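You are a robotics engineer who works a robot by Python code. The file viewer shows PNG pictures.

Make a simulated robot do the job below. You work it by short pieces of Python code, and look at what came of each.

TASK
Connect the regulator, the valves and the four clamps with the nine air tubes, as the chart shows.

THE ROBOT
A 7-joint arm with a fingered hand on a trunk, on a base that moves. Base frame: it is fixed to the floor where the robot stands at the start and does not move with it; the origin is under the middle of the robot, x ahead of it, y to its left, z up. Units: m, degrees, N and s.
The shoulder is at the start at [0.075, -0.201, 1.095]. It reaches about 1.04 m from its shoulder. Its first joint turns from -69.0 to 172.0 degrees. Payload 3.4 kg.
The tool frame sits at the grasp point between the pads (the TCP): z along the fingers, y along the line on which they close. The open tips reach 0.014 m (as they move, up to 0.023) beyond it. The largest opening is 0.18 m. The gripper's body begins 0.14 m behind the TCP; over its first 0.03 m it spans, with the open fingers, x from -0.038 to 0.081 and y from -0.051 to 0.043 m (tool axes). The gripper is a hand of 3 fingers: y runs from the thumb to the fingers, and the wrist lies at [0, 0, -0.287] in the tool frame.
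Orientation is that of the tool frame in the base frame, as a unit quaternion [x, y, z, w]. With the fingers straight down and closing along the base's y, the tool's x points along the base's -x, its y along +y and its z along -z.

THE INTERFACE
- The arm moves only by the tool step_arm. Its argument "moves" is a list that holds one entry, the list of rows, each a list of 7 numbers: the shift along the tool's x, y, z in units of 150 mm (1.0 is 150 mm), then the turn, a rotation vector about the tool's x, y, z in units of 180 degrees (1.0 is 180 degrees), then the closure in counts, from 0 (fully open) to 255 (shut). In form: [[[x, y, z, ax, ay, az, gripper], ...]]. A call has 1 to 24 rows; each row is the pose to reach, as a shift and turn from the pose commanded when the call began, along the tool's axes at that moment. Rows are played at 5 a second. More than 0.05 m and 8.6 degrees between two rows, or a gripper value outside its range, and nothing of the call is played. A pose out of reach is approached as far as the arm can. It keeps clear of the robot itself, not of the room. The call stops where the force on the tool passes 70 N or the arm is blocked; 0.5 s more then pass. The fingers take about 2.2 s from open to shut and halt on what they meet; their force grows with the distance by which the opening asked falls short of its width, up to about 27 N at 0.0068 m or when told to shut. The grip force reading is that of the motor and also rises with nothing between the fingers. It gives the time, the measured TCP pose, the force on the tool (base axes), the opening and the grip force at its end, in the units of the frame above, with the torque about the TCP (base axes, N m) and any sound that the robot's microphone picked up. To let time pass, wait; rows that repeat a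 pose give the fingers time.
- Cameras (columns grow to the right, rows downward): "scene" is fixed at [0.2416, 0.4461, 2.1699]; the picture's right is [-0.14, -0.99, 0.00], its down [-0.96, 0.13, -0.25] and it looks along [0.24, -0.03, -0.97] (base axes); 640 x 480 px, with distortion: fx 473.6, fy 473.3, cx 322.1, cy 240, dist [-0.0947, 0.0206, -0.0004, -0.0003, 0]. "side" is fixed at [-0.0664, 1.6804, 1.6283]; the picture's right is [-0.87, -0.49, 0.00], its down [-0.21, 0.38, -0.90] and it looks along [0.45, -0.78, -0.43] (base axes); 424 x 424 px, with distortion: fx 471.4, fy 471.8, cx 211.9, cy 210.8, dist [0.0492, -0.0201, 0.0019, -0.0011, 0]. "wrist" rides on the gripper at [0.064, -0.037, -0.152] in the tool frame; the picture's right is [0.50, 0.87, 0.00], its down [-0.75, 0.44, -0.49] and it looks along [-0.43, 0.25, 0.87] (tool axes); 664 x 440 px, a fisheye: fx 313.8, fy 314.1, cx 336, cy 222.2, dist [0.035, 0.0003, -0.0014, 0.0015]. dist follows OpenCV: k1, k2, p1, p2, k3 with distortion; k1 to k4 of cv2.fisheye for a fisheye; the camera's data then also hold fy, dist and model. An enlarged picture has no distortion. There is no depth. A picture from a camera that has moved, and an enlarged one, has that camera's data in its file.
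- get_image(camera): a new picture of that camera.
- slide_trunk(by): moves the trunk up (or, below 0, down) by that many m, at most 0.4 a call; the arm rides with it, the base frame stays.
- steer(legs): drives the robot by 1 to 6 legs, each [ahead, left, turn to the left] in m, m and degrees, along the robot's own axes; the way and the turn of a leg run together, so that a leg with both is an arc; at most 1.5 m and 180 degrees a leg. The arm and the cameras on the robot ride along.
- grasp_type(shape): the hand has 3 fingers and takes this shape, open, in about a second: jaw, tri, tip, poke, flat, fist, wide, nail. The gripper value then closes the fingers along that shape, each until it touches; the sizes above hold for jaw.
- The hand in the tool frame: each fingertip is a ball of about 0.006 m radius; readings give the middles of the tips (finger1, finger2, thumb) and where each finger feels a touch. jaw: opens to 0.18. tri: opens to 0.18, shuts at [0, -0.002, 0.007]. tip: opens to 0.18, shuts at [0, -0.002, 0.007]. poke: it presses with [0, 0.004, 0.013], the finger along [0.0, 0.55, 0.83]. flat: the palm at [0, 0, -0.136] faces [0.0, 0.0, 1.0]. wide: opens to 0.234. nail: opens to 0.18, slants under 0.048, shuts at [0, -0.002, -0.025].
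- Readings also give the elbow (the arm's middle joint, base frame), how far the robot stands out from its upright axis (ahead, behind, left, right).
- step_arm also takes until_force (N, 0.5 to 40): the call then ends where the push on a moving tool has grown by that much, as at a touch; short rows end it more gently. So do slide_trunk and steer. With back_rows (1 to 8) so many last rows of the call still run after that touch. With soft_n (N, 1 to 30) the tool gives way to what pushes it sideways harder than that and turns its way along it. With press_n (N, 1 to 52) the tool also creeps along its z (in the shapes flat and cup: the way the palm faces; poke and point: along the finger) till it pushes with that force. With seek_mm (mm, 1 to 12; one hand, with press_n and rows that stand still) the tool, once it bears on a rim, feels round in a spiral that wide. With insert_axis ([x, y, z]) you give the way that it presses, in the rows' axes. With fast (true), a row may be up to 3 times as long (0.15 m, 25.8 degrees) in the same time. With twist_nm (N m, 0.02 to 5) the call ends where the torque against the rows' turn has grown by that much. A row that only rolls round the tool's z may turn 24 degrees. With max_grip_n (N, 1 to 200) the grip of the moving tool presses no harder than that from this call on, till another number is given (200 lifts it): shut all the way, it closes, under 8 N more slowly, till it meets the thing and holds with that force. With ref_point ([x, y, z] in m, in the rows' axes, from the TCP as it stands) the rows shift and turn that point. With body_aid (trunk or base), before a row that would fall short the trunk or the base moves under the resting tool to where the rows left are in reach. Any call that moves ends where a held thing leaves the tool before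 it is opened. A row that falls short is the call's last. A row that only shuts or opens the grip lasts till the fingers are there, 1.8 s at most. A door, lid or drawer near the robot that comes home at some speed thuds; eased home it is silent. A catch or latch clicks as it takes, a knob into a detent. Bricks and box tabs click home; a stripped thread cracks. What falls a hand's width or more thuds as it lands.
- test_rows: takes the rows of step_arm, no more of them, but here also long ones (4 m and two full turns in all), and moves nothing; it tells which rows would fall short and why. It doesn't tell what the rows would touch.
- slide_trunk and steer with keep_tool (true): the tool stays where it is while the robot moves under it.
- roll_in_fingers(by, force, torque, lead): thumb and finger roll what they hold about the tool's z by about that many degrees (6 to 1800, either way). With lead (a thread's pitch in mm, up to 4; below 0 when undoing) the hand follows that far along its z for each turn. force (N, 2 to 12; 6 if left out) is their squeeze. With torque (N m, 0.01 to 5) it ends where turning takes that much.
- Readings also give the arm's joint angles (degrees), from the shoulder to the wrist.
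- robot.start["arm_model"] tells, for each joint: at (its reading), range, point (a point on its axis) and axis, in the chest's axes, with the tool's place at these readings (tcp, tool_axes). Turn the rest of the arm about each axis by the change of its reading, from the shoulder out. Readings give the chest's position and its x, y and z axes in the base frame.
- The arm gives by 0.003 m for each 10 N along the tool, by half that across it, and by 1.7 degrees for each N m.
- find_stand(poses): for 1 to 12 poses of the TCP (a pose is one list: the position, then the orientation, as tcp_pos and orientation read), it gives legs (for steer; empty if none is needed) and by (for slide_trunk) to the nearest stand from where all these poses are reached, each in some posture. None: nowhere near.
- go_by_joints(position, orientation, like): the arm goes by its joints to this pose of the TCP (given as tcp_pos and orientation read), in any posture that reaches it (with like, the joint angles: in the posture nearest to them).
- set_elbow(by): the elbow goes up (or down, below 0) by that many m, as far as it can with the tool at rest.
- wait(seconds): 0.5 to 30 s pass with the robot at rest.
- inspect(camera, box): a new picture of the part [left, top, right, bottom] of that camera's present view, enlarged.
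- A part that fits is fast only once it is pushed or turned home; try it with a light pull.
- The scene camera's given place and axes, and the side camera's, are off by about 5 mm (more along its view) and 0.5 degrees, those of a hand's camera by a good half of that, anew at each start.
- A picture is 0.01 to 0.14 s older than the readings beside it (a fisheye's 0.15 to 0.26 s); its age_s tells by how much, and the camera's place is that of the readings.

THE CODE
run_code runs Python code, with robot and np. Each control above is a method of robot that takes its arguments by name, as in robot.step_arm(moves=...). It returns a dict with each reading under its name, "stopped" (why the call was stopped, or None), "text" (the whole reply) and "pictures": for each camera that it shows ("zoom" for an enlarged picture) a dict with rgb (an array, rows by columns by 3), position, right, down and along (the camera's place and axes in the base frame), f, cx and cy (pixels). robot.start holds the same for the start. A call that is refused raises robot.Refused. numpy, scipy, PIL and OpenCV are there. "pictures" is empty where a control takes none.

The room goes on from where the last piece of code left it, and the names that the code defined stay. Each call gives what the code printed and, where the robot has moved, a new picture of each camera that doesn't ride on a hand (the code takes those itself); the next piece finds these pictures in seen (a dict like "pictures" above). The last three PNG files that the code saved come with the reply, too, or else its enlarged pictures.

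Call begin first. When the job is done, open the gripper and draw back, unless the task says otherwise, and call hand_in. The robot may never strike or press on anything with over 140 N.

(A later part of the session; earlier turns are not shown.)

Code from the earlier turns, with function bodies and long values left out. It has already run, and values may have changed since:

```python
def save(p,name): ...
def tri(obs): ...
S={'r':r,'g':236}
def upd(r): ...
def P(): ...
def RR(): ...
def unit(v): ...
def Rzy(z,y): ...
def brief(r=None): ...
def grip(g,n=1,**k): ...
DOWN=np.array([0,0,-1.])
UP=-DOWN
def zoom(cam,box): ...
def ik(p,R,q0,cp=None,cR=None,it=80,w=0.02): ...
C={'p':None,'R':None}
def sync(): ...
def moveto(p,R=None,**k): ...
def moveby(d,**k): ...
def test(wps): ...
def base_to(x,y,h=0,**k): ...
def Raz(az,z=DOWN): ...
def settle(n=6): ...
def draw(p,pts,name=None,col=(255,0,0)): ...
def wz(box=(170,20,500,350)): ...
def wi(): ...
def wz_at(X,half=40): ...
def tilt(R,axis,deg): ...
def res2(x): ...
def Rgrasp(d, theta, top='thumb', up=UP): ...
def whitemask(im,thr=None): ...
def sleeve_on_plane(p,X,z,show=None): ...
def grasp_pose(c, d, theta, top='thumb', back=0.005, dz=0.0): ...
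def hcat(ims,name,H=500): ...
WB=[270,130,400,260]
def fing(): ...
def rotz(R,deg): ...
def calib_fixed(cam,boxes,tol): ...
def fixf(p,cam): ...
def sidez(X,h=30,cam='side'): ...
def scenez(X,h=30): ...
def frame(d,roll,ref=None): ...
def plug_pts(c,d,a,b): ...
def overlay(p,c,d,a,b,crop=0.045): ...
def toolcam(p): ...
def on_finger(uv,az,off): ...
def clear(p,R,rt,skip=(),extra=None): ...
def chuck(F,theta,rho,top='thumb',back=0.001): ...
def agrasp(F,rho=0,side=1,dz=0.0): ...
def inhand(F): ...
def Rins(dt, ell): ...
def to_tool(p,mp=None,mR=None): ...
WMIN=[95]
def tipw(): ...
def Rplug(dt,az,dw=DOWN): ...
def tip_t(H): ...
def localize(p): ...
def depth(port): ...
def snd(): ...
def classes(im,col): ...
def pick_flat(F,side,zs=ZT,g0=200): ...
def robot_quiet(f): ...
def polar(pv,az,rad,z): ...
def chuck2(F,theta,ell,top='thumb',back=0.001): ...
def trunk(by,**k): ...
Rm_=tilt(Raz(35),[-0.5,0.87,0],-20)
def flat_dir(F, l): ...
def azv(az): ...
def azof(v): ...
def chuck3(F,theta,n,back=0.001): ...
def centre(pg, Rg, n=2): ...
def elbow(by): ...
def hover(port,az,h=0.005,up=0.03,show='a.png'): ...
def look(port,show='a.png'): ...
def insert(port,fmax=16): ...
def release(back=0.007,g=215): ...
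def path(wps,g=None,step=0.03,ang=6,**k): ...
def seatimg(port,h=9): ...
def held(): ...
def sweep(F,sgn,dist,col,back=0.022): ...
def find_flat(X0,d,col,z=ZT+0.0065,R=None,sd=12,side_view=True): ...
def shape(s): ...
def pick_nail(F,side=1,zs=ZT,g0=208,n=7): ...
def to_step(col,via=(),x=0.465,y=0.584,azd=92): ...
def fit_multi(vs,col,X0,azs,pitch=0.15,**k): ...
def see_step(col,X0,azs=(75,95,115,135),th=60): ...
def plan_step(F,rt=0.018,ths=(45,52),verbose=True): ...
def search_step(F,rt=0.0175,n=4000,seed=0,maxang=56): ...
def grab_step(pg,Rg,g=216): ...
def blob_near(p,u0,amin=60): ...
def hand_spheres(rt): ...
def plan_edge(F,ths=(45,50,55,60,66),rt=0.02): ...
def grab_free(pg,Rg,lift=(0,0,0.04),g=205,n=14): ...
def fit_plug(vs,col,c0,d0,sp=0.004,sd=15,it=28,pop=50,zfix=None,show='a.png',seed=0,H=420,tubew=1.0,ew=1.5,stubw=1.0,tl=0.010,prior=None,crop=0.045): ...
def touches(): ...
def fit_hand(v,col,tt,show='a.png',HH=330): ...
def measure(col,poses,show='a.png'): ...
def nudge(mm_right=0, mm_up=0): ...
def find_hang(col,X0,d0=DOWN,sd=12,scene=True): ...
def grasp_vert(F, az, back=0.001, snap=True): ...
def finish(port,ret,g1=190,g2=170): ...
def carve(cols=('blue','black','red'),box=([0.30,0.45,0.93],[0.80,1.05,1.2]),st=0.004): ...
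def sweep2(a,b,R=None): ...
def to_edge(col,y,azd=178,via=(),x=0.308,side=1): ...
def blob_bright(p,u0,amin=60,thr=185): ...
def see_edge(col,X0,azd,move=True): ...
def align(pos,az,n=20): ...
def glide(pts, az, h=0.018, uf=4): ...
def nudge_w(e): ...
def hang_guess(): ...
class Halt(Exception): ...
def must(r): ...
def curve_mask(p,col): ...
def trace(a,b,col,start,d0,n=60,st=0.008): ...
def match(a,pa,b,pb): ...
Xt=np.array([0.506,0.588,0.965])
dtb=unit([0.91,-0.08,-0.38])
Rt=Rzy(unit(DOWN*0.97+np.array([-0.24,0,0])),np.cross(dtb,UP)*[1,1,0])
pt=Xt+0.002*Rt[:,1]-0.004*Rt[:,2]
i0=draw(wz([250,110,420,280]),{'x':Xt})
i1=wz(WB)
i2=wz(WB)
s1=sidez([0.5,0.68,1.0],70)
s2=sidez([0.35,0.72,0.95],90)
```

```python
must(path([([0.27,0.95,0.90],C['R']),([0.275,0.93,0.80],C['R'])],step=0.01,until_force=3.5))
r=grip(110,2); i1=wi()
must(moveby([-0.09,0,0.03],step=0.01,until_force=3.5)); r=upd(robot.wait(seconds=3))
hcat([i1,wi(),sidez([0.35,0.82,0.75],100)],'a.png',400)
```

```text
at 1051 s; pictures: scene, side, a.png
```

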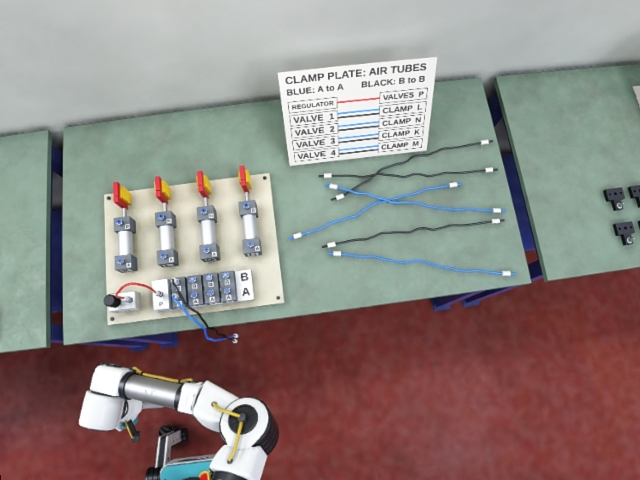

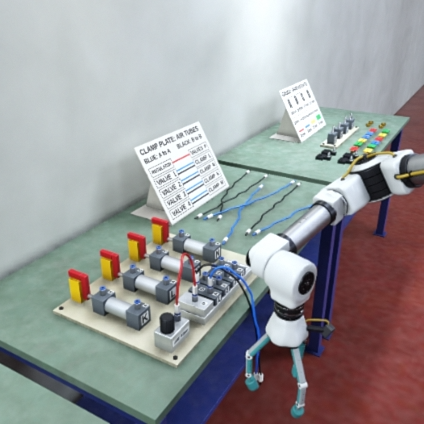

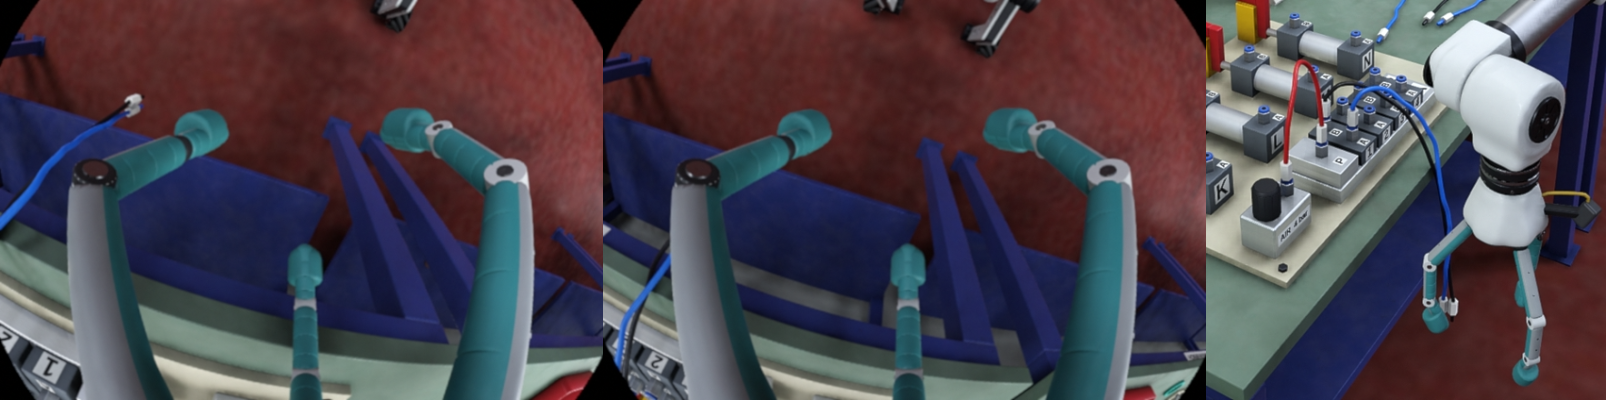

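```python
r=base_to(-0.28,0.85,keep_tool=True); settle(8); sync()
r=trunk(-0.2,keep_tool=True); settle(); sync()
Rl=tilt(Raz(60),np.cross(UP,azv(10)),-30)
print(test([([0.2,0.70,0.72],Rl)]))
must(moveto([0.2,0.70,0.72],Rl,step=0.02,g=60)); settle(); brief()
X0=np.array([0.34,0.71,0.6])
hcat([wi(),sidez([0.34,0.72,0.72],55),scenez([0.37,0.73,0.8],28)],'a.png',480)
```

```text
every row is in reach
fingertips at the last pose, as now bent (base frame): [[0.178, 0.751, 0.703], [0.252, 0.701, 0.742], [0.179, 0.653, 0.696]]
t 1064.3 pos [0.1996, 0.7022, 0.7193] q [0.25, 0.933, 0.108, 0.234] F [-0.2, -0.8, 0.1] [0.16, 0.4, -0.31] w 0.1377 ff 0.1 J [25.1, 48.5, -40.6, 126.2, -149.7, 80.3, 172.9] stop None
at 1064 s; pictures: scene, side, a.png
```

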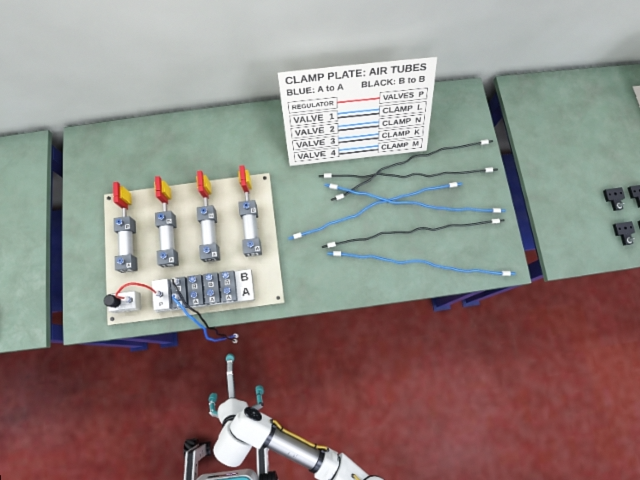

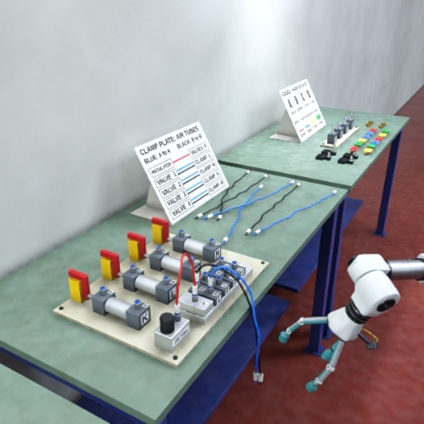

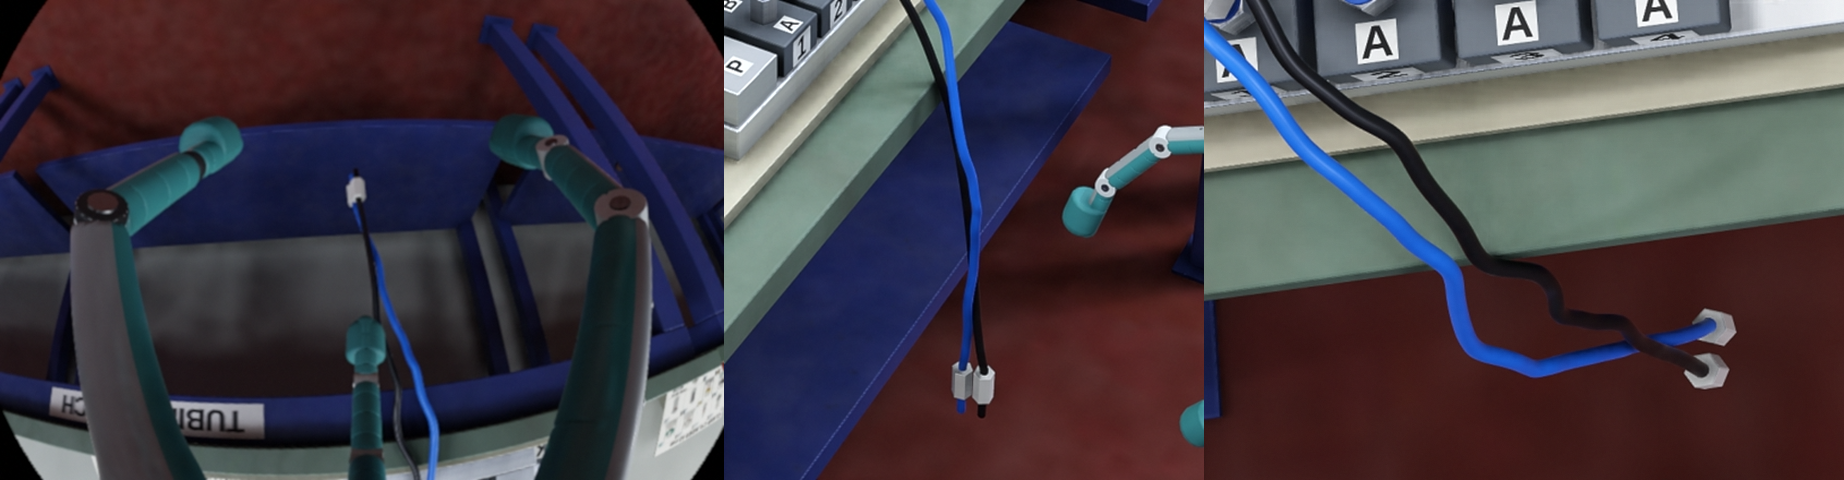

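```python
b=sidez([0.34,0.72,0.72],55); a=scenez([0.37,0.73,0.8],28)
Xk,e=tri([(b,((985-724)*424/480,386*424/480)),(a,(1706-1204,371))]); Xb,e2=tri([(b,((962-724)*424/480,381*424/480)),(a,(1715-1204,326))]);print(Xk,e,Xb,e2)
WMIN[0]=80
F=fit_plug([wz_at(Xk,30),sidez(Xk,14),scenez(Xk,12)],'black',Xk,DOWN,sp=0.0015,sd=5,H=330,tl=0.008);print(F)
n=flat_dir(F,azv(-160));print(azof(n))
for th in (62,68):
    pg,Rg=chuck3(F,th,n); print(clear(pg,Rg,0.022),ik(pg,Rg,S['r']['joint angles'])[:3],test([(pg-0.05*Rg[:,2],Rg),(pg,Rg)]).split('\n')[0])
```

```text
[0.328  0.7079 0.5952] [0.0006242618429602653, 0.000624261842960102] [0.3458 0.7041 0.5874] [0.00010378211117108959, 0.00010378211117104084]
{'c': array([0.3285, 0.7082, 0.5955]), 'd': array([-0.0056, -0.0145, -0.9999]), 'a': array([ 0.9966,  0.0818, -0.0068]), 'b': array([ 0.0819, -0.9965,  0.014 ]), 's': 819}
-175.3
(0.079, 'table', 45) (array([  12.3   ,    4.596 ,   -3.3206,   96.6528, -164.    ,   75.8212,  172.    ]), np.float64(0.08243338807825557), np.float64(0.0)) would fall short: row 1, 2 (row 1: joint 5, 7 at its end (1 is at the shoulder); short by 0.045 m and 20.0 degrees; another posture of the arm reaches the last pose; with body_aid the robot looks for a place from which the rows are in reach)
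(0.0607, 'table', 45) (array([  16.9968,    5.573 ,   -5.0767,   92.954 , -164.    ,   82.4768,  172.    ]), np.float64(0.08346408186204295), np.float64(0.0)) would fall short: row 1, 2 (row 1: joint 5, 7 at its end (1 is at the shoulder); short by 0.046 m and 20.0 degrees; another posture of the arm reaches the last pose; with body_aid the robot looks for a place from which the rows are in reach)
at 1064 s; pictures: scene, side, a.png
```

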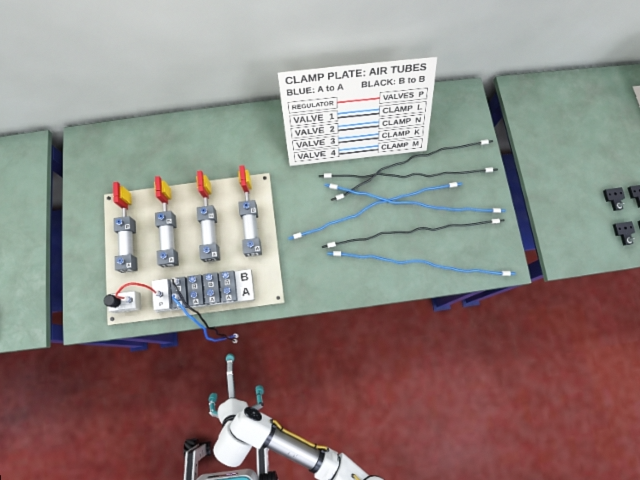

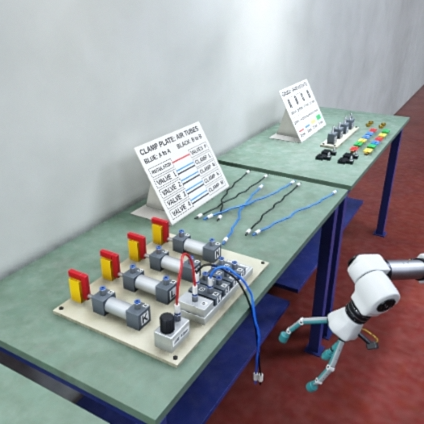

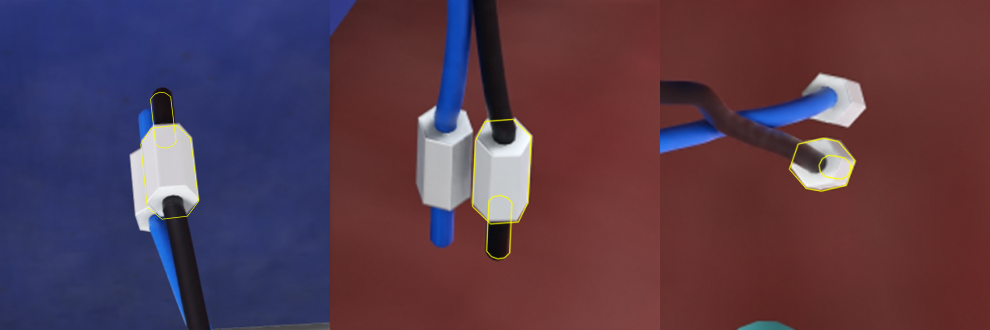

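```python
cp=np.array(S['r']['chest position']);cR=np.array(S['r']['chest axes']).T; print(cp)
pg,Rg=chuck3(F,64,n)
for dx,dy,dz in [(0,0.15,0),(0,0.25,0),(0.05,0.25,0),(0.05,0.3,0.0),(0,0.2,-0.1),(0.08,0.35,0.0)]:
    print(dx,dy,dz,[ (lambda o:(o[0].round(0).tolist(),round(o[1],4),round(o[2])))(ik(p,Rg,S['r']['joint angles'],cp+[dx,dy,dz],cR)) for p in (pg-0.06*Rg[:,2],pg)])
```

```text
[-0.2578  0.8435  1.1839]
0 0.15 0 [([11.0, 13.0, 12.0, 102.0, -163.0, 86.0, 166.0], np.float64(0.0), 1), ([13.0, 13.0, 9.0, 91.0, -163.0, 76.0, 165.0], np.float64(0.0), 1)]
0 0.25 0 [([11.0, 23.0, 16.0, 94.0, -152.0, 82.0, 162.0], np.float64(0.0), 10), ([14.0, 24.0, 11.0, 83.0, -152.0, 72.0, 161.0], np.float64(0.0), 11)]
0.05 0.25 0 [([4.0, 20.0, 22.0, 102.0, -152.0, 84.0, 159.0], np.float64(0.0), 12), ([6.0, 20.0, 18.0, 92.0, -153.0, 75.0, 158.0], np.float64(0.0), 11)]
0.05 0.3 0.0 [([4.0, 26.0, 23.0, 97.0, -145.0, 81.0, 157.0], np.float64(0.0), 15), ([6.0, 27.0, 18.0, 86.0, -146.0, 72.0, 156.0], np.float64(0.0), 16)]
0 0.2 -0.1 [([17.0, 23.0, 14.0, 107.0, -154.0, 98.0, 169.0], np.float64(0.0), 3), ([17.0, 21.0, 12.0, 98.0, -156.0, 89.0, 167.0], np.float64(0.0), 5)]
0.08 0.35 0.0 [([-1.0, 32.0, 27.0, 94.0, -138.0, 78.0, 154.0], np.float64(0.0), 18), ([2.0, 32.0, 20.0, 84.0, -139.0, 69.0, 153.0], np.float64(0.0), 19)]
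at 1064 s; pictures: none, as the robot has not moved
```

```python
r=base_to(-0.24,1.12,keep_tool=True); settle(10); sync(); brief()
t=test([(pg-0.07*Rg[:,2]+[-0.03,0,0],Rg),(pg,Rg)]).split('\n')[0];print(t)
assert 'every row' in t
must(moveto(pg-0.06*Rg[:,2]+[-0.03,0,0],Rg,g=190,step=0.012,ang=5))
must(moveto(pg-0.025*Rg[:,2],Rg,g=205,step=0.008)); print(centre(pg-0.025*Rg[:,2],Rg)); i0=wz([250,110,420,280])
must(moveto(pg-0.008*Rg[:,2],Rg,step=0.004)); grip(214,1)
must(moveto(pg,Rg,step=0.003)); settle(); fing()
hcat([i0,wz([250,110,420,280]),sidez(Xk,20)],'a.png',420)
```

```text
t 1071.3 pos [0.2012, 0.704, 0.7206] q [0.25, 0.933, 0.108, 0.234] F [0.3, -0.4, -0.5] [0.58, 0.07, -0.59] w 0.1377 ff 0.0 J [4.4, 95.6, -36.3, 114.8, -120.0, 26.8, 160.5] stop None
every row is in reach
[ 0.0003 -0.0009 -0.0004]
w 0.0283 ff 0.1 F [-0.18, -0.11, -0.19] tips [[18.6, 10.1, 7.2], [-18.2, 9.7, 6.7], [-0.4, -20.9, 8.2]] []
at 1082 s; pictures: scene, side, a.png
```

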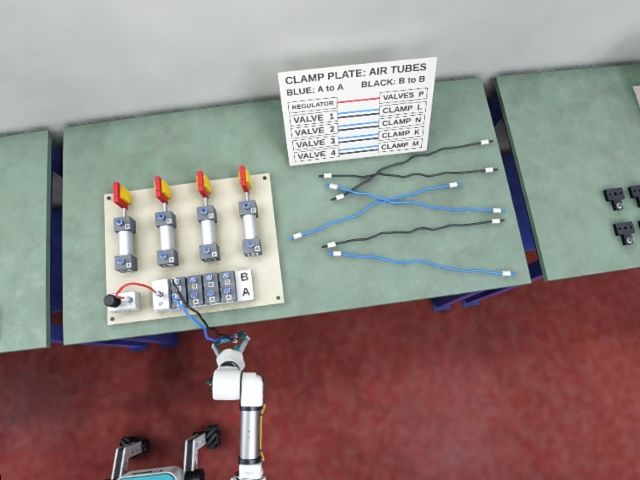

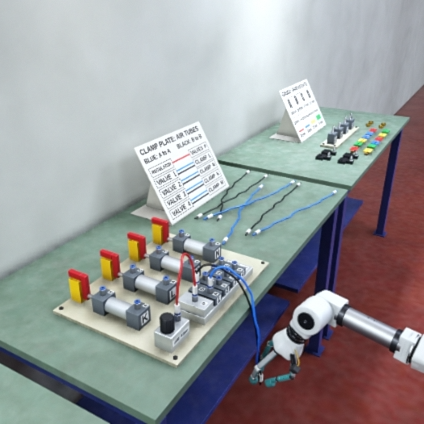

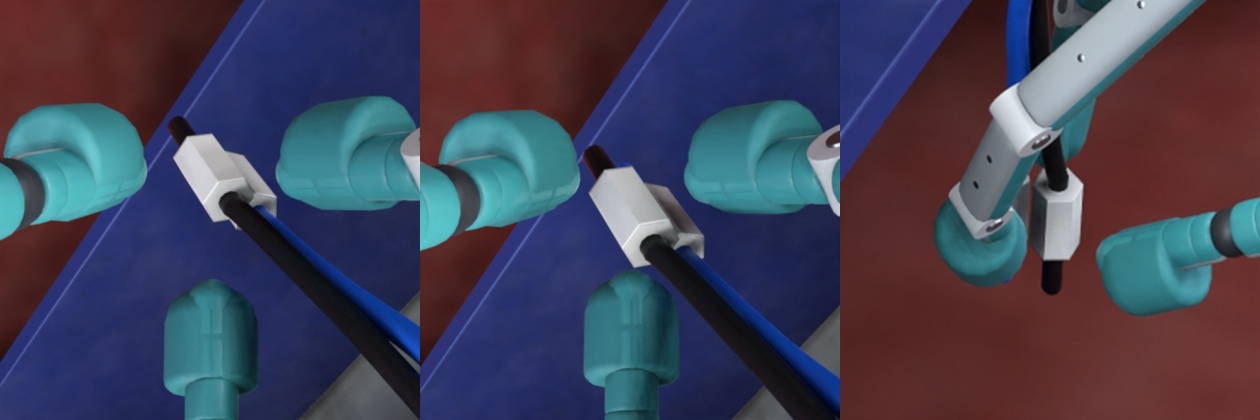

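```python
r=grip(255,4,max_grip_n=14); fing(); i1=wz(WB)
must(moveby([-0.04,-0.03,0.02],step=0.006,until_force=3.5)); r=grip(255,3); fing()
hcat([i1,wz([250,110,420,280]),sidez([0.33,0.71,0.7],55)],'a.png',420)
```

```text
w 0.009 ff 14.4 F [0.04, -0.03, 0.04] tips [[10.4, 5.6, 6.4], [-9.0, 4.5, 5.9], [-0.4, -5.5, 6.2]] ['touch: [[0.0074, 0.0047, 0.0072], [-0.0046, 0.0034, 0.0059], [0.0005, -0.0017, 0.0074]]']
STOP stopped in row 4: the held thing left the tool; the commanded pose is now the measured one [0.3172 0.7008 0.6059] [0.1, -0.4, 0.2]
Traceback (most recent call last):
  File "code111", line 2, in <module>
    must(moveby([-0.04,-0.03,0.02],step=0.006,until_force=3.5)); r=grip(255,3); fing()
    ~~~~^^^^^^^^^^^^^^^^^^^^^^^^^^^^^^^^^^^^^^^^^^^^^^^^^^^^^^^
  File "code100", line 3, in must
    if r['stopped'] or r.get('short'): raise Halt(r['stopped'] or 'short')
                                       ^^^^^^^^^^^^^^^^^^^^^^^^^^^^^^^^^^^
Halt: stopped in row 4: the held thing left the tool; the commanded pose is now the measured one
at 1085 s; pictures: scene, side, 1240_zoom.png
```

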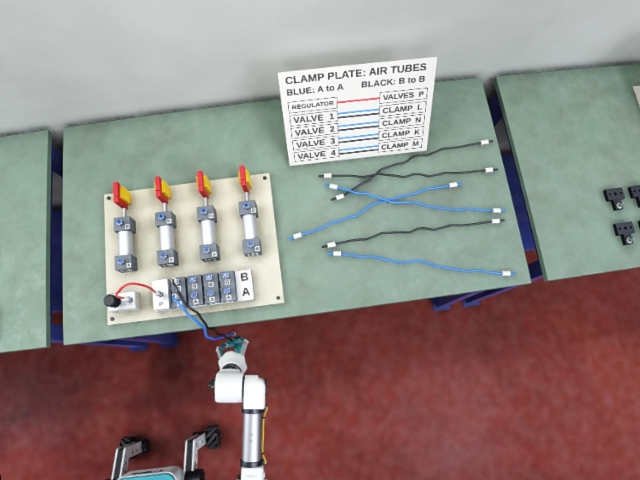

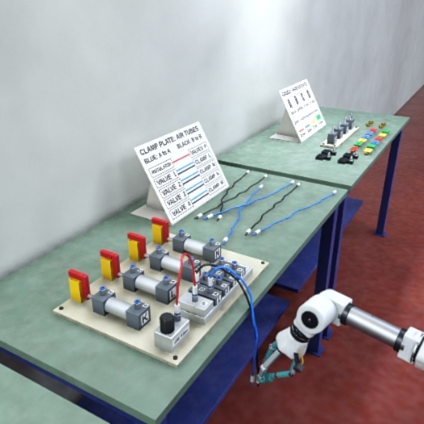

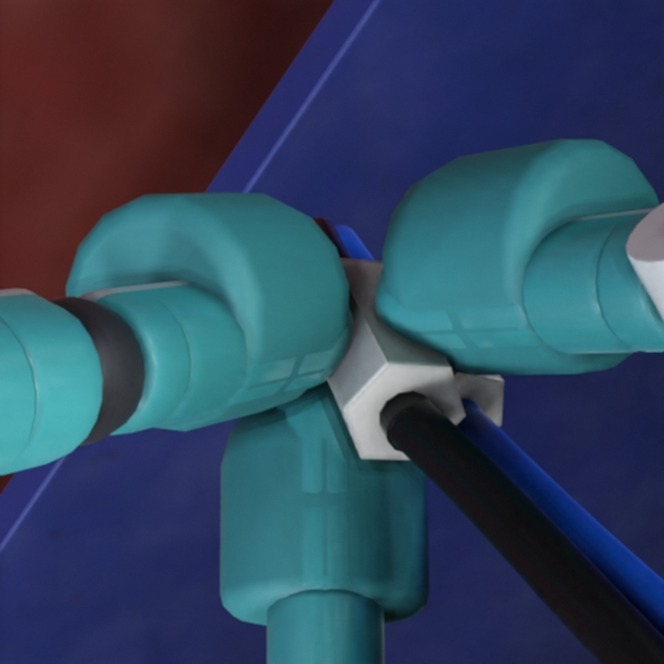

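```python
r=grip(200,1)
must(moveto(pg-0.07*Rg[:,2]+[-0.06,0,0],Rg,step=0.012))
r=shape('tri'); r=grip(150,1); r=upd(robot.wait(seconds=3))
a=scenez(Xk,14); b=sidez(Xk,20)
hcat([wz_at(Xk,40),b,a],'a.png',424)
```

```text
at 1097 s; pictures: scene, side, a.png
```

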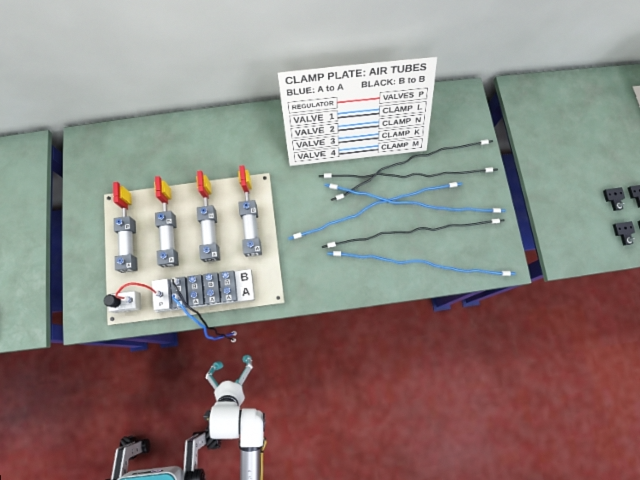

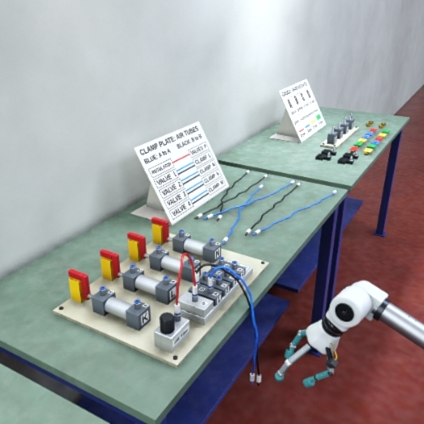

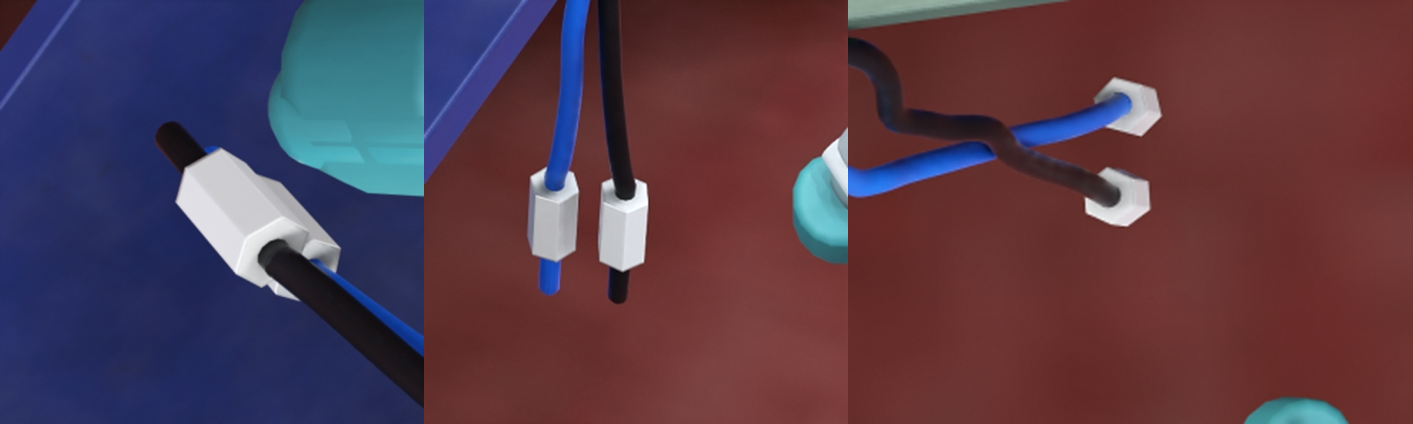

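```python
Xk,e=tri([(b,(623-424,225)),(a,((1118-848)*480/424,197*480/424))]);print(Xk,e)
F=fit_plug([wz_at(Xk,30),sidez(Xk,12),scenez(Xk,10)],'black',Xk,DOWN,sp=0.001,sd=4,H=400,tl=0.008,crop=0.03,ew=2.5);print(F)
n=flat_dir(F,azv(-165));print(azof(n))
```

```text
[0.3322 0.7124 0.5945] [1.3461855665580557e-05, 1.3461855665666631e-05]
{'c': array([0.3324, 0.7123, 0.5962]), 'd': array([-0.009 , -0.0008, -1.    ]), 'a': array([ 0.8625, -0.506 , -0.0073]), 'b': array([-0.506 , -0.8625,  0.0052]), 's': 942}
-150.4
at 1097 s; pictures: a.png
```

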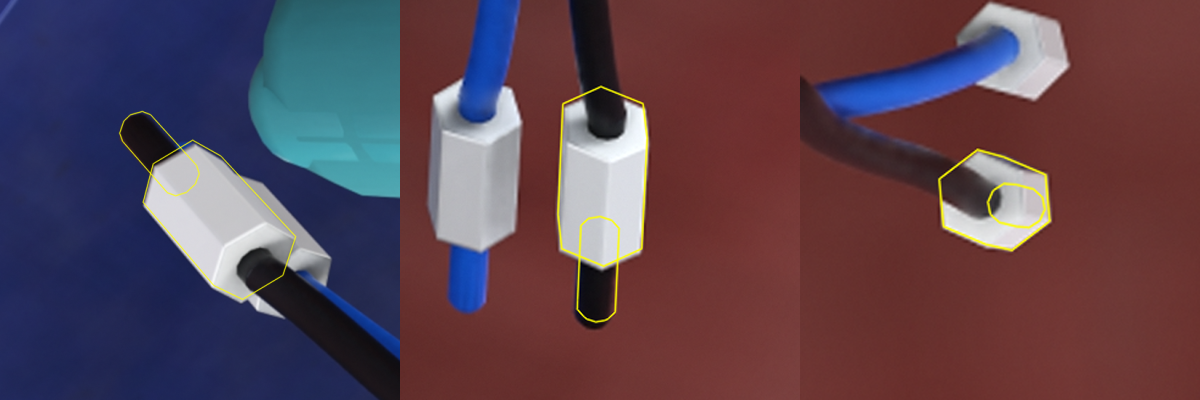

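```python
pg,Rg=chuck3(F,69,azv(-156)); pg=pg+0.001*Rg[:,1]; print(clear(pg,Rg,0.02))
t=test([(pg-0.07*Rg[:,2]+[-0.03,0,0],Rg),(pg,Rg)]).split('\n')[0];print(t)
must(moveto(pg-0.05*Rg[:,2]+[-0.02,0,0],Rg,g=205,step=0.012,ang=5))
must(moveto(pg-0.02*Rg[:,2],Rg,g=215,step=0.006)); print(centre(pg-0.02*Rg[:,2],Rg))
must(moveto(pg,Rg,step=0.003)); settle(); r=upd(robot.wait(seconds=1)); fing(); i0=wz(WB)
r=grip(255,4,max_grip_n=7); fing(); i1=wz(WB)
r=grip(255,4,max_grip_n=13); fing(); i2=wz(WB)
hcat([i0,i1,i2],'a.png',400)
```

```text
(0.0482, 'table', 45)
every row is in reach
[-0.0006 -0.     -0.0005]
w 0.0283 ff 0.2 F [-0.2, -0.07, -0.25] tips [[18.1, 9.5, 7.3], [-18.4, 10.1, 7.7], [-0.2, -19.5, 6.8]] []
w 0.0092 ff 6.9 F [-0.08, -0.08, -0.14] tips [[9.7, 5.6, 7.4], [-8.9, 4.5, 6.9], [0.4, -9.8, 6.5]] ['touch: [[0.008, 0.0026, 0.0068], [-0.0048, 0.0044, 0.0067], [-0.0004, -0.0064, 0.0071]]']
w 0.0096 ff 13.2 F [-0.05, 0.03, 0.37] tips [[8.5, 4.8, 6.5], [-9.0, 5.5, 6.4], [-0.1, -9.2, 6.2]] ['touch: [[0.0055, 0.0033, 0.0056], [-0.0054, 0.0047, 0.0065], [0.0001, -0.0044, 0.0069]]']
at 1108 s; pictures: scene, side, a.png
```

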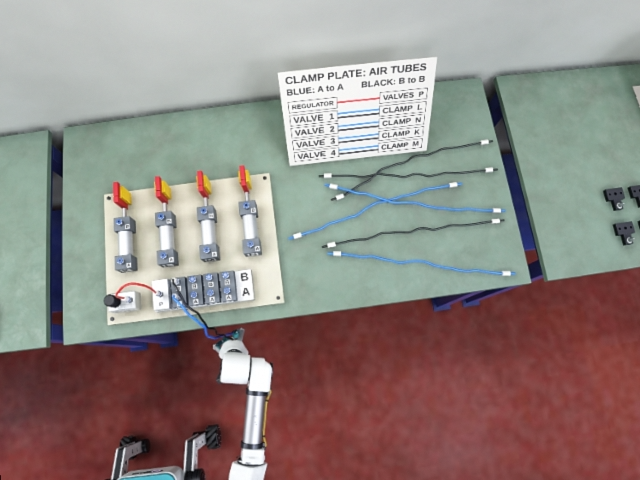

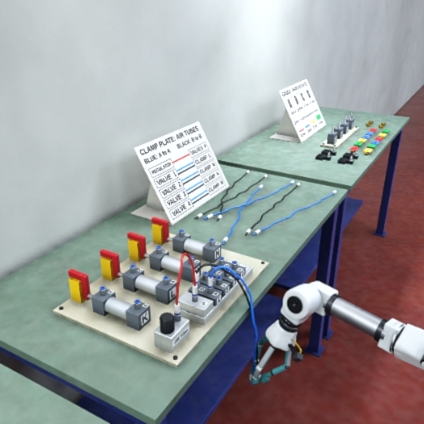

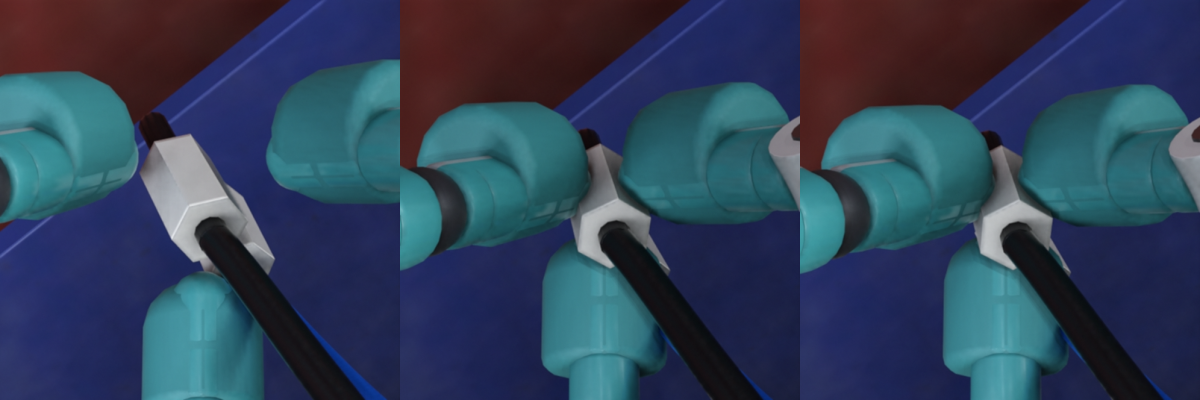

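```python
names=['sync','settle','brief','fing','held','moveto','moveby','path','test','grip','shape','gj','base_to','steer','trunk','elbow','centre','must','Raz','rotz','tilt','Rgrasp','Rplug','azv','azof','wi','wz','wz_at','sidez','scenez','fixf','tri','onz','proj','draw','hcat','save','measure','glide','hover','nudge','nudge_w','finish','insert','release','seatimg','find_flat','sweep2','pick_nail','to_edge','see_edge','plan_edge','chuck','chuck3','grab_free','align','find_hang','fit_plug','flat_dir','grasp_vert','fit_hand','fit_multi','tip_t','tipw','look','localize','clear','ik','fk']
print(S['r']['text'])
fing()
hcat([wi(),sidez(P(),45)],'a.png',520)
hcat([fixf(zoom('scene',[60,100,460,400]),'scene'),sidez([0.5,0.75,0.85],130)],'b.png',560)
```

```text
time: 1108.4
tcp_pos: [0.3337, 0.711, 0.6047]
orientation: [0.537, 0.825, 0.149, 0.097]
force: [-0.2, 0.4, -0.5]
mean force: [-0.05, 0.03, 0.37]
torque: [0.0, -0.01, 0.0]
gripper_width: 0.0096
finger_force: 13.2
shape: tri
fingertips: [[0.0085, 0.0048, 0.0065], [-0.009, 0.0055, 0.0064], [-0.0001, -0.0092, 0.0062]]
touch: [[0.0055, 0.0033, 0.0056], [-0.0054, 0.0047, 0.0065], [0.0001, -0.0044, 0.0069]]
joint angles: [13.3, 33.0, 7.5, 79.1, -136.9, 76.8, 142.3]
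elbow: [-0.1199, 0.7066, 0.8721]
joints allow a turn about the tool's z of: [50.0, -330.0]
trunk travel left (down, up): [-0.29, 0.253]
robot x, y, heading: [-0.2421, 1.1248, -0.4]
stands out: [0.61, 0.291, 0.267, 0.561]
chest position: [-0.2128, 1.116, 1.1827]
chest axes: [[0.9964, -0.0082, -0.0839], [0.0086, 0.9999, 0.0051], [0.0838, -0.0058, 0.9965]]
w 0.0096 ff 13.2 F [-0.05, 0.03, 0.37] tips [[8.5, 4.8, 6.5], [-9.0, 5.5, 6.4], [-0.1, -9.2, 6.2]] ['touch: [[0.0055, 0.0033, 0.0056], [-0.0054, 0.0047, 0.0065], [0.0001, -0.0044, 0.0069]]']
at 1108 s; pictures: a.png, b.png
```

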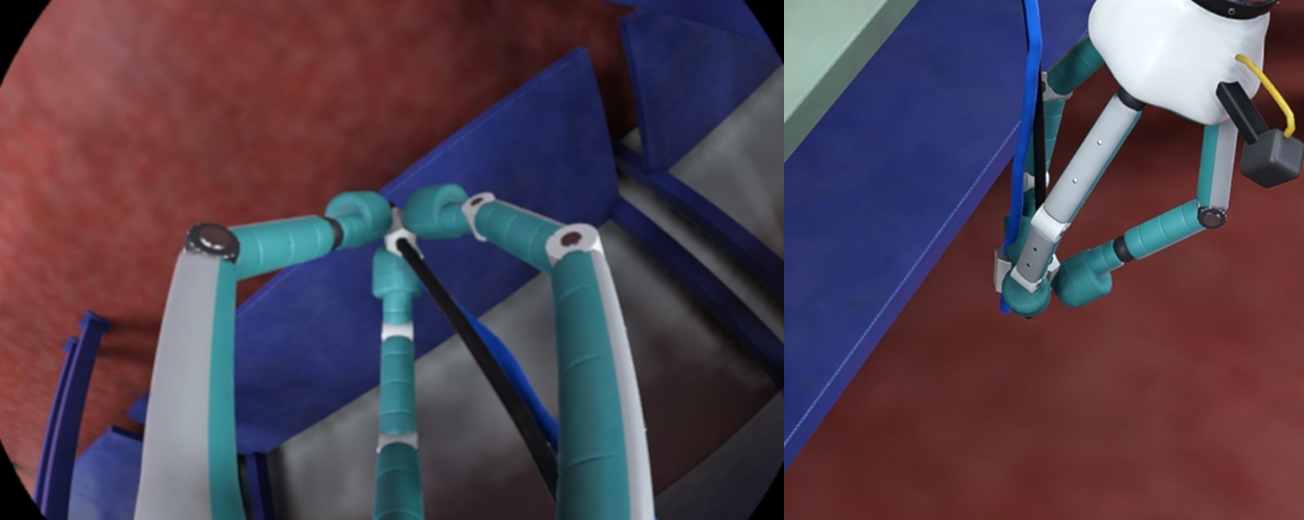

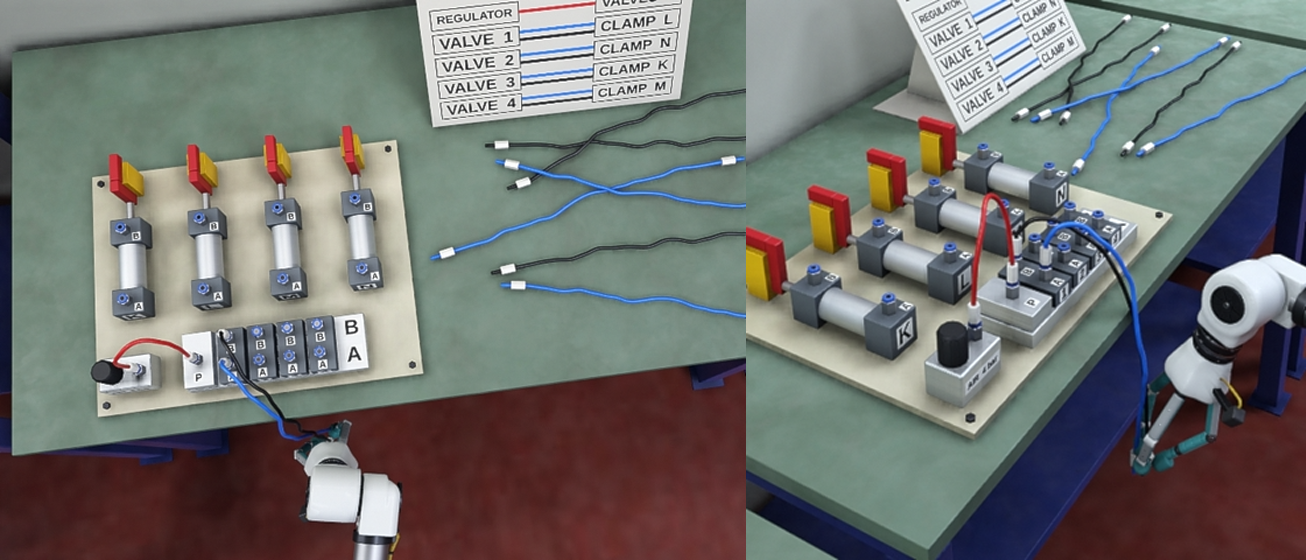

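```python
must(moveby([-0.03,-0.008,0.012],step=0.005,until_force=4)); i1=sidez(P()+[0,0,0.08],60)
must(moveby([-0.04,-0.015,0.03],step=0.006,until_force=4)); settle(); fing()
hcat([i1,sidez(P()+[0,0,0.08],60),wi()],'a.png',440)
print(Rm_, azof(Rm_[:,1]), C['R'])
```

```text
w 0.0114 ff 12.7 F [-0.31, -0.06, -0.13] tips [[9.4, 4.2, 5.6], [-7.4, 4.8, 6.6], [-0.1, -9.2, 6.2]] ['touch: [[0.0056, 0.0033, 0.0059], [-0.0051, 0.0041, 0.0062], [0.0005, -0.005, 0.0056]]']
[[-0.5689  0.7671  0.2965]
 [ 0.8218  0.5436  0.1704]
 [-0.0305  0.3407 -0.9397]] 35.3 [[-0.4067  0.856   0.319 ]
 [ 0.9135  0.38    0.145 ]
 [ 0.0029  0.3504 -0.9366]]
at 1113 s; pictures: scene, side, a.png
```

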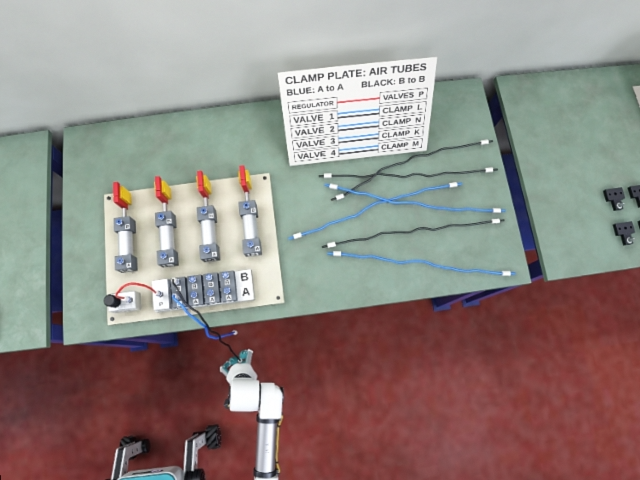

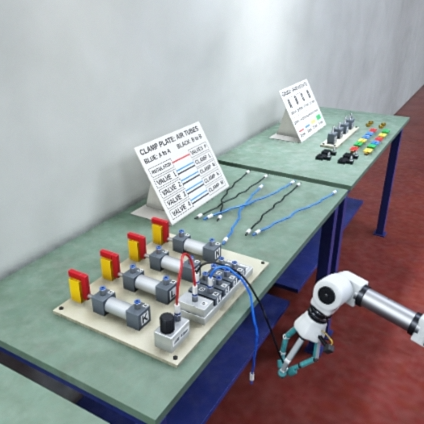

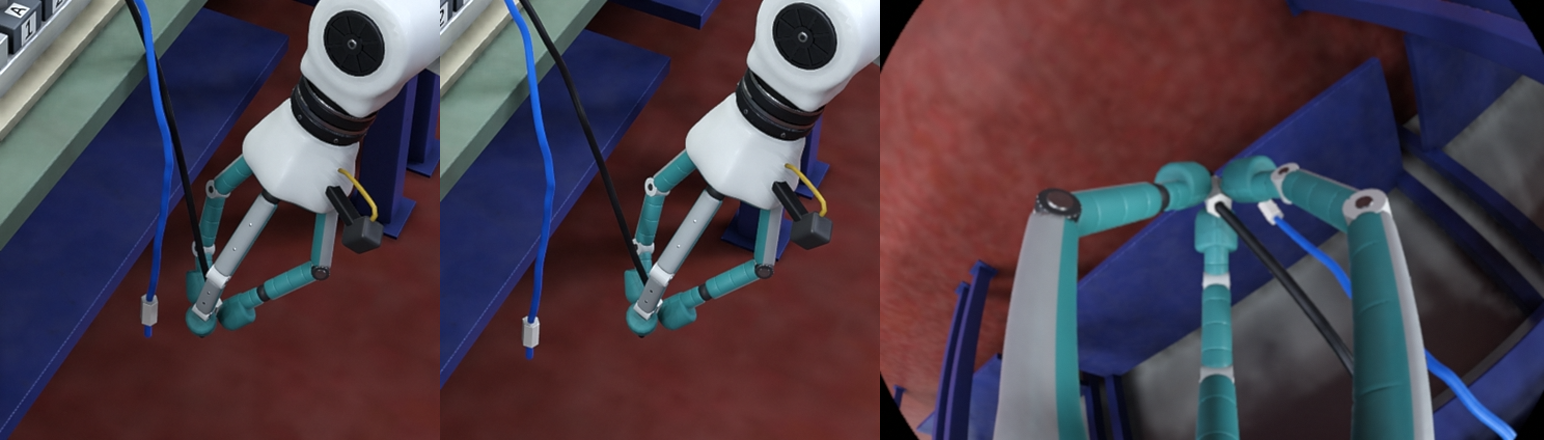

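```python
must(moveto([0.27,0.65,0.69],Rm_,step=0.012,ang=4)); fing()
r=trunk(0.2); brief()
print(test([([0.27,0.57,1.0],Raz(55))]))
must(moveto([0.27,0.57,1.0],Raz(55),step=0.015,ang=4)); fing(); brief()
hcat([wi(),sidez(P(),90)],'a.png',440)
```

```text
w 0.0111 ff 12.5 F [-0.3, 0.8, -0.1] tips [[9.4, 4.2, 5.6], [-9.1, 4.7, 7.1], [-0.1, -9.2, 6.2]] ['touch: [[0.0066, 0.0029, 0.0055], [-0.005, 0.0029, 0.0059], [0.0004, -0.0063, 0.0064]]']
t 1118.1 pos [0.2706, 0.6498, 0.8889] q [0.455, 0.874, 0.145, 0.095] F [0.1, -0.3, -0.6]  w 0.0111 ff 13.5 J [4.8, 55.7, -1.4, 83.3, -113.1, 73.3, 138.0] stop None
    ['touch: [[0.0068, 0.0029, 0.0056], [-0.0049, 0.004, 0.0062], [-0.0002, -0.0049, 0.0059]]']
every row is in reach
fingertips at the last pose, as now bent (base frame): [[0.266, 0.579, 0.995], [0.28, 0.57, 0.994], [0.265, 0.563, 0.995]]
w 0.011 ff 13.3 F [0.4, -0.2, -0.3] tips [[9.2, 4.1, 6.4], [-7.8, 5.4, 7.3], [-0.1, -9.2, 6.2]] ['touch: [[0.0063, 0.0029, 0.006], [-0.0053, 0.0042, 0.0056], [-0.0003, -0.0048, 0.0059]]']
t 1120.5 pos [0.2703, 0.5697, 1.0017] q [0.299, 0.954, 0.002, 0.0] F [0.4, -0.2, -0.3]  w 0.011 ff 13.3 J [35.2, 60.8, -17.6, 71.9, -119.5, 100.9, 116.7] stop None
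    ['touch: [[0.0063, 0.0029, 0.006], [-0.0053, 0.0042, 0.0056], [-0.0003, -0.0048, 0.0059]]']
at 1121 s; pictures: scene, side, a.png
```

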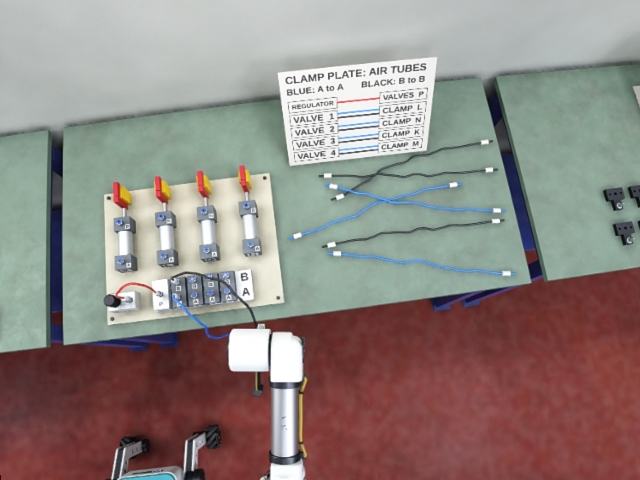

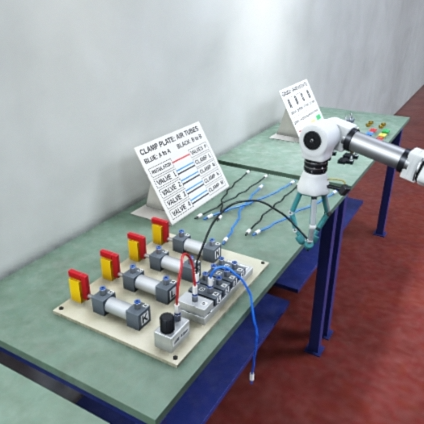

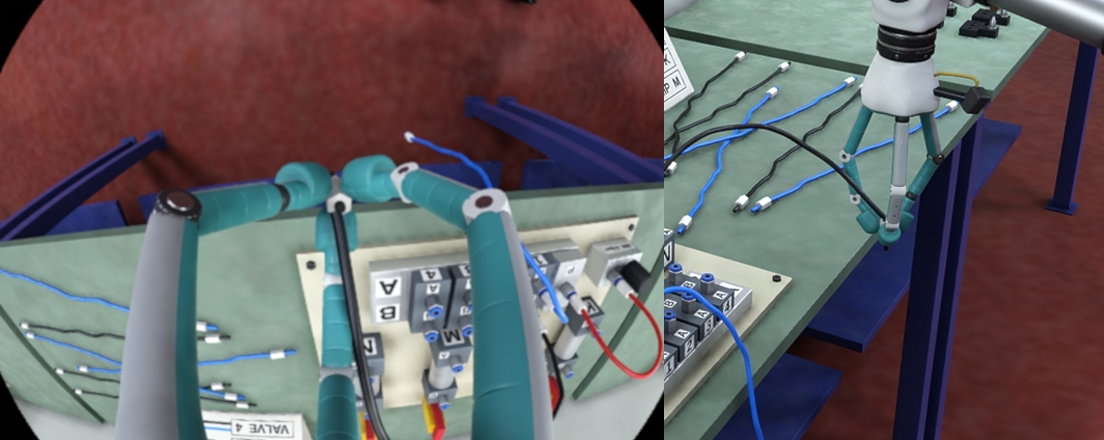

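```python
elbow(0.15); brief()
must(moveto([0.42,0.52,1.02],Raz(90),step=0.015,ang=4)); fing()
r=base_to(0.03,0.85,keep_tool=True); brief(); settle(10); sync(); fing()
print(S['r']['robot x, y, heading'], S['r']['chest position'], S['r']['elbow'])
hcat([wi(),sidez(P(),90)],'a.png',440)
```

```text
t 1123.2 pos [0.2705, 0.5695, 1.0014] q [0.299, 0.954, 0.001, 0.0] F [-0.3, 0.1, 0.3]  w 0.011 ff 13.2 J [87.1, 71.9, -103.9, 69.5, -85.1, 74.0, 121.5] stop None
    ['touch: [[0.0064, 0.0027, 0.0053], [-0.0053, 0.0045, 0.0062], [0.0002, -0.0053, 0.0049]]']
SHORT [-0.0132  0.0023 -0.0041] 3.9001927905510967
t 1126.1 pos [0.4068, 0.5223, 1.0159] q [0.034, 0.999, 0.0, -0.001] F [0.4, -0.2, -0.6]  w 0.011 ff 13.2 J [81.2, 37.7, -120.6, 3.3, -54.6, 80.7, 58.3] stop None
    ['touch: [[0.0057, 0.0014, 0.0061], [-0.0047, 0.0043, 0.0066], [-0.0004, -0.0057, 0.0067]]', 'out of reach, approached as far as the arm can: row 10 (row 10: joint 4 at its end (1 is at the shoulder); short by 0.005 m and 1.0 degrees)']
Traceback (most recent call last):
  File "code121", line 2, in <module>
    must(moveto([0.42,0.52,1.02],Raz(90),step=0.015,ang=4)); fing()
    ~~~~^^^^^^^^^^^^^^^^^^^^^^^^^^^^^^^^^^^^^^^^^^^^^^^^^^^
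  File "code100", line 3, in must
    if r['stopped'] or r.get('short'): raise Halt(r['stopped'] or 'short')
                                       ^^^^^^^^^^^^^^^^^^^^^^^^^^^^^^^^^^^
Halt: short
at 1126 s; pictures: scene, side
```

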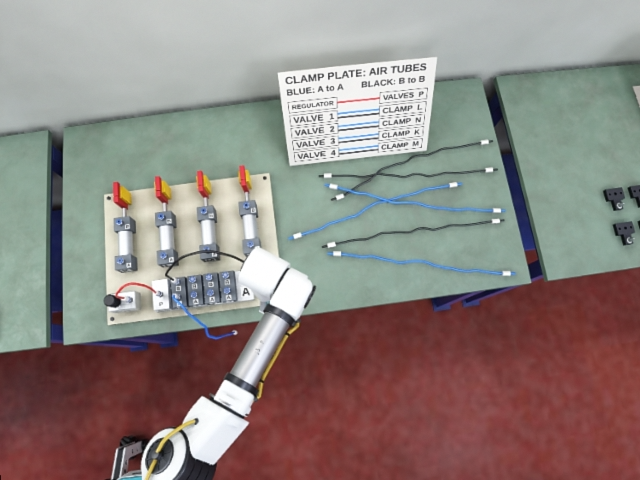

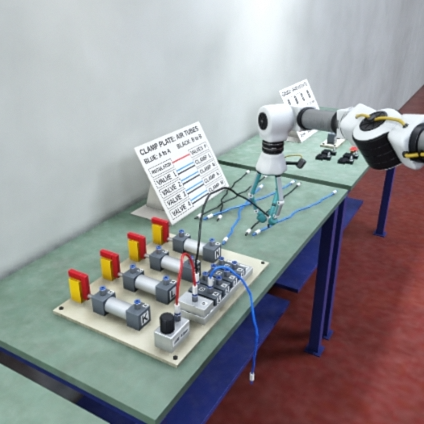

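```python
must(moveto([0.375,0.545,1.02],Raz(85),step=0.012,ang=4))
r=base_to(0.03,0.88,keep_tool=True); brief(); settle(10); sync(); fing()
print(S['r']['robot x, y, heading'], S['r']['chest position'], S['r']['elbow'])
print(test([([0.42,0.52,1.02],Raz(90)),([0.52,0.54,1.01],Raz(112)),([0.61,0.64,1.02],Raz(140)),([0.66,0.74,1.02],Raz(170)),([0.68,0.82,1.0],Raz(190))]))
hcat([wi(),sidez(P(),90)],'a.png',440)
```

```text
t 1136.0 pos [0.367, 0.5478, 1.0233] q [0.046, 0.999, 0.002, 0.001] F [0.5, -0.9, -0.7]  w 0.011 ff 12.9 J [103.3, 80.6, -120.8, 123.0, -98.2, 73.8, 137.6] stop None
    ['touch: [[0.0057, 0.0012, 0.0056], [-0.0049, 0.0046, 0.0064], [0.0, -0.0047, 0.0061]]']
w 0.011 ff 13.3 F [-0.02, 0.02, -0.26] tips [[9.2, 4.1, 6.4], [-7.8, 5.4, 7.3], [-0.1, -9.2, 6.2]] ['touch: [[0.0059, 0.0016, 0.0057], [-0.0051, 0.0036, 0.0059], [0.0002, -0.0054, 0.0057]]']
[0.0295, 0.8731, -0.7] [0.0328, 0.8672, 1.4104] [0.1324, 0.301, 1.416]
every row is in reach
fingertips at the last pose, as now bent (base frame): [[0.679, 0.811, 0.994], [0.675, 0.827, 0.993], [0.69, 0.822, 0.994]]
at 1137 s; pictures: scene, side, a.png
```

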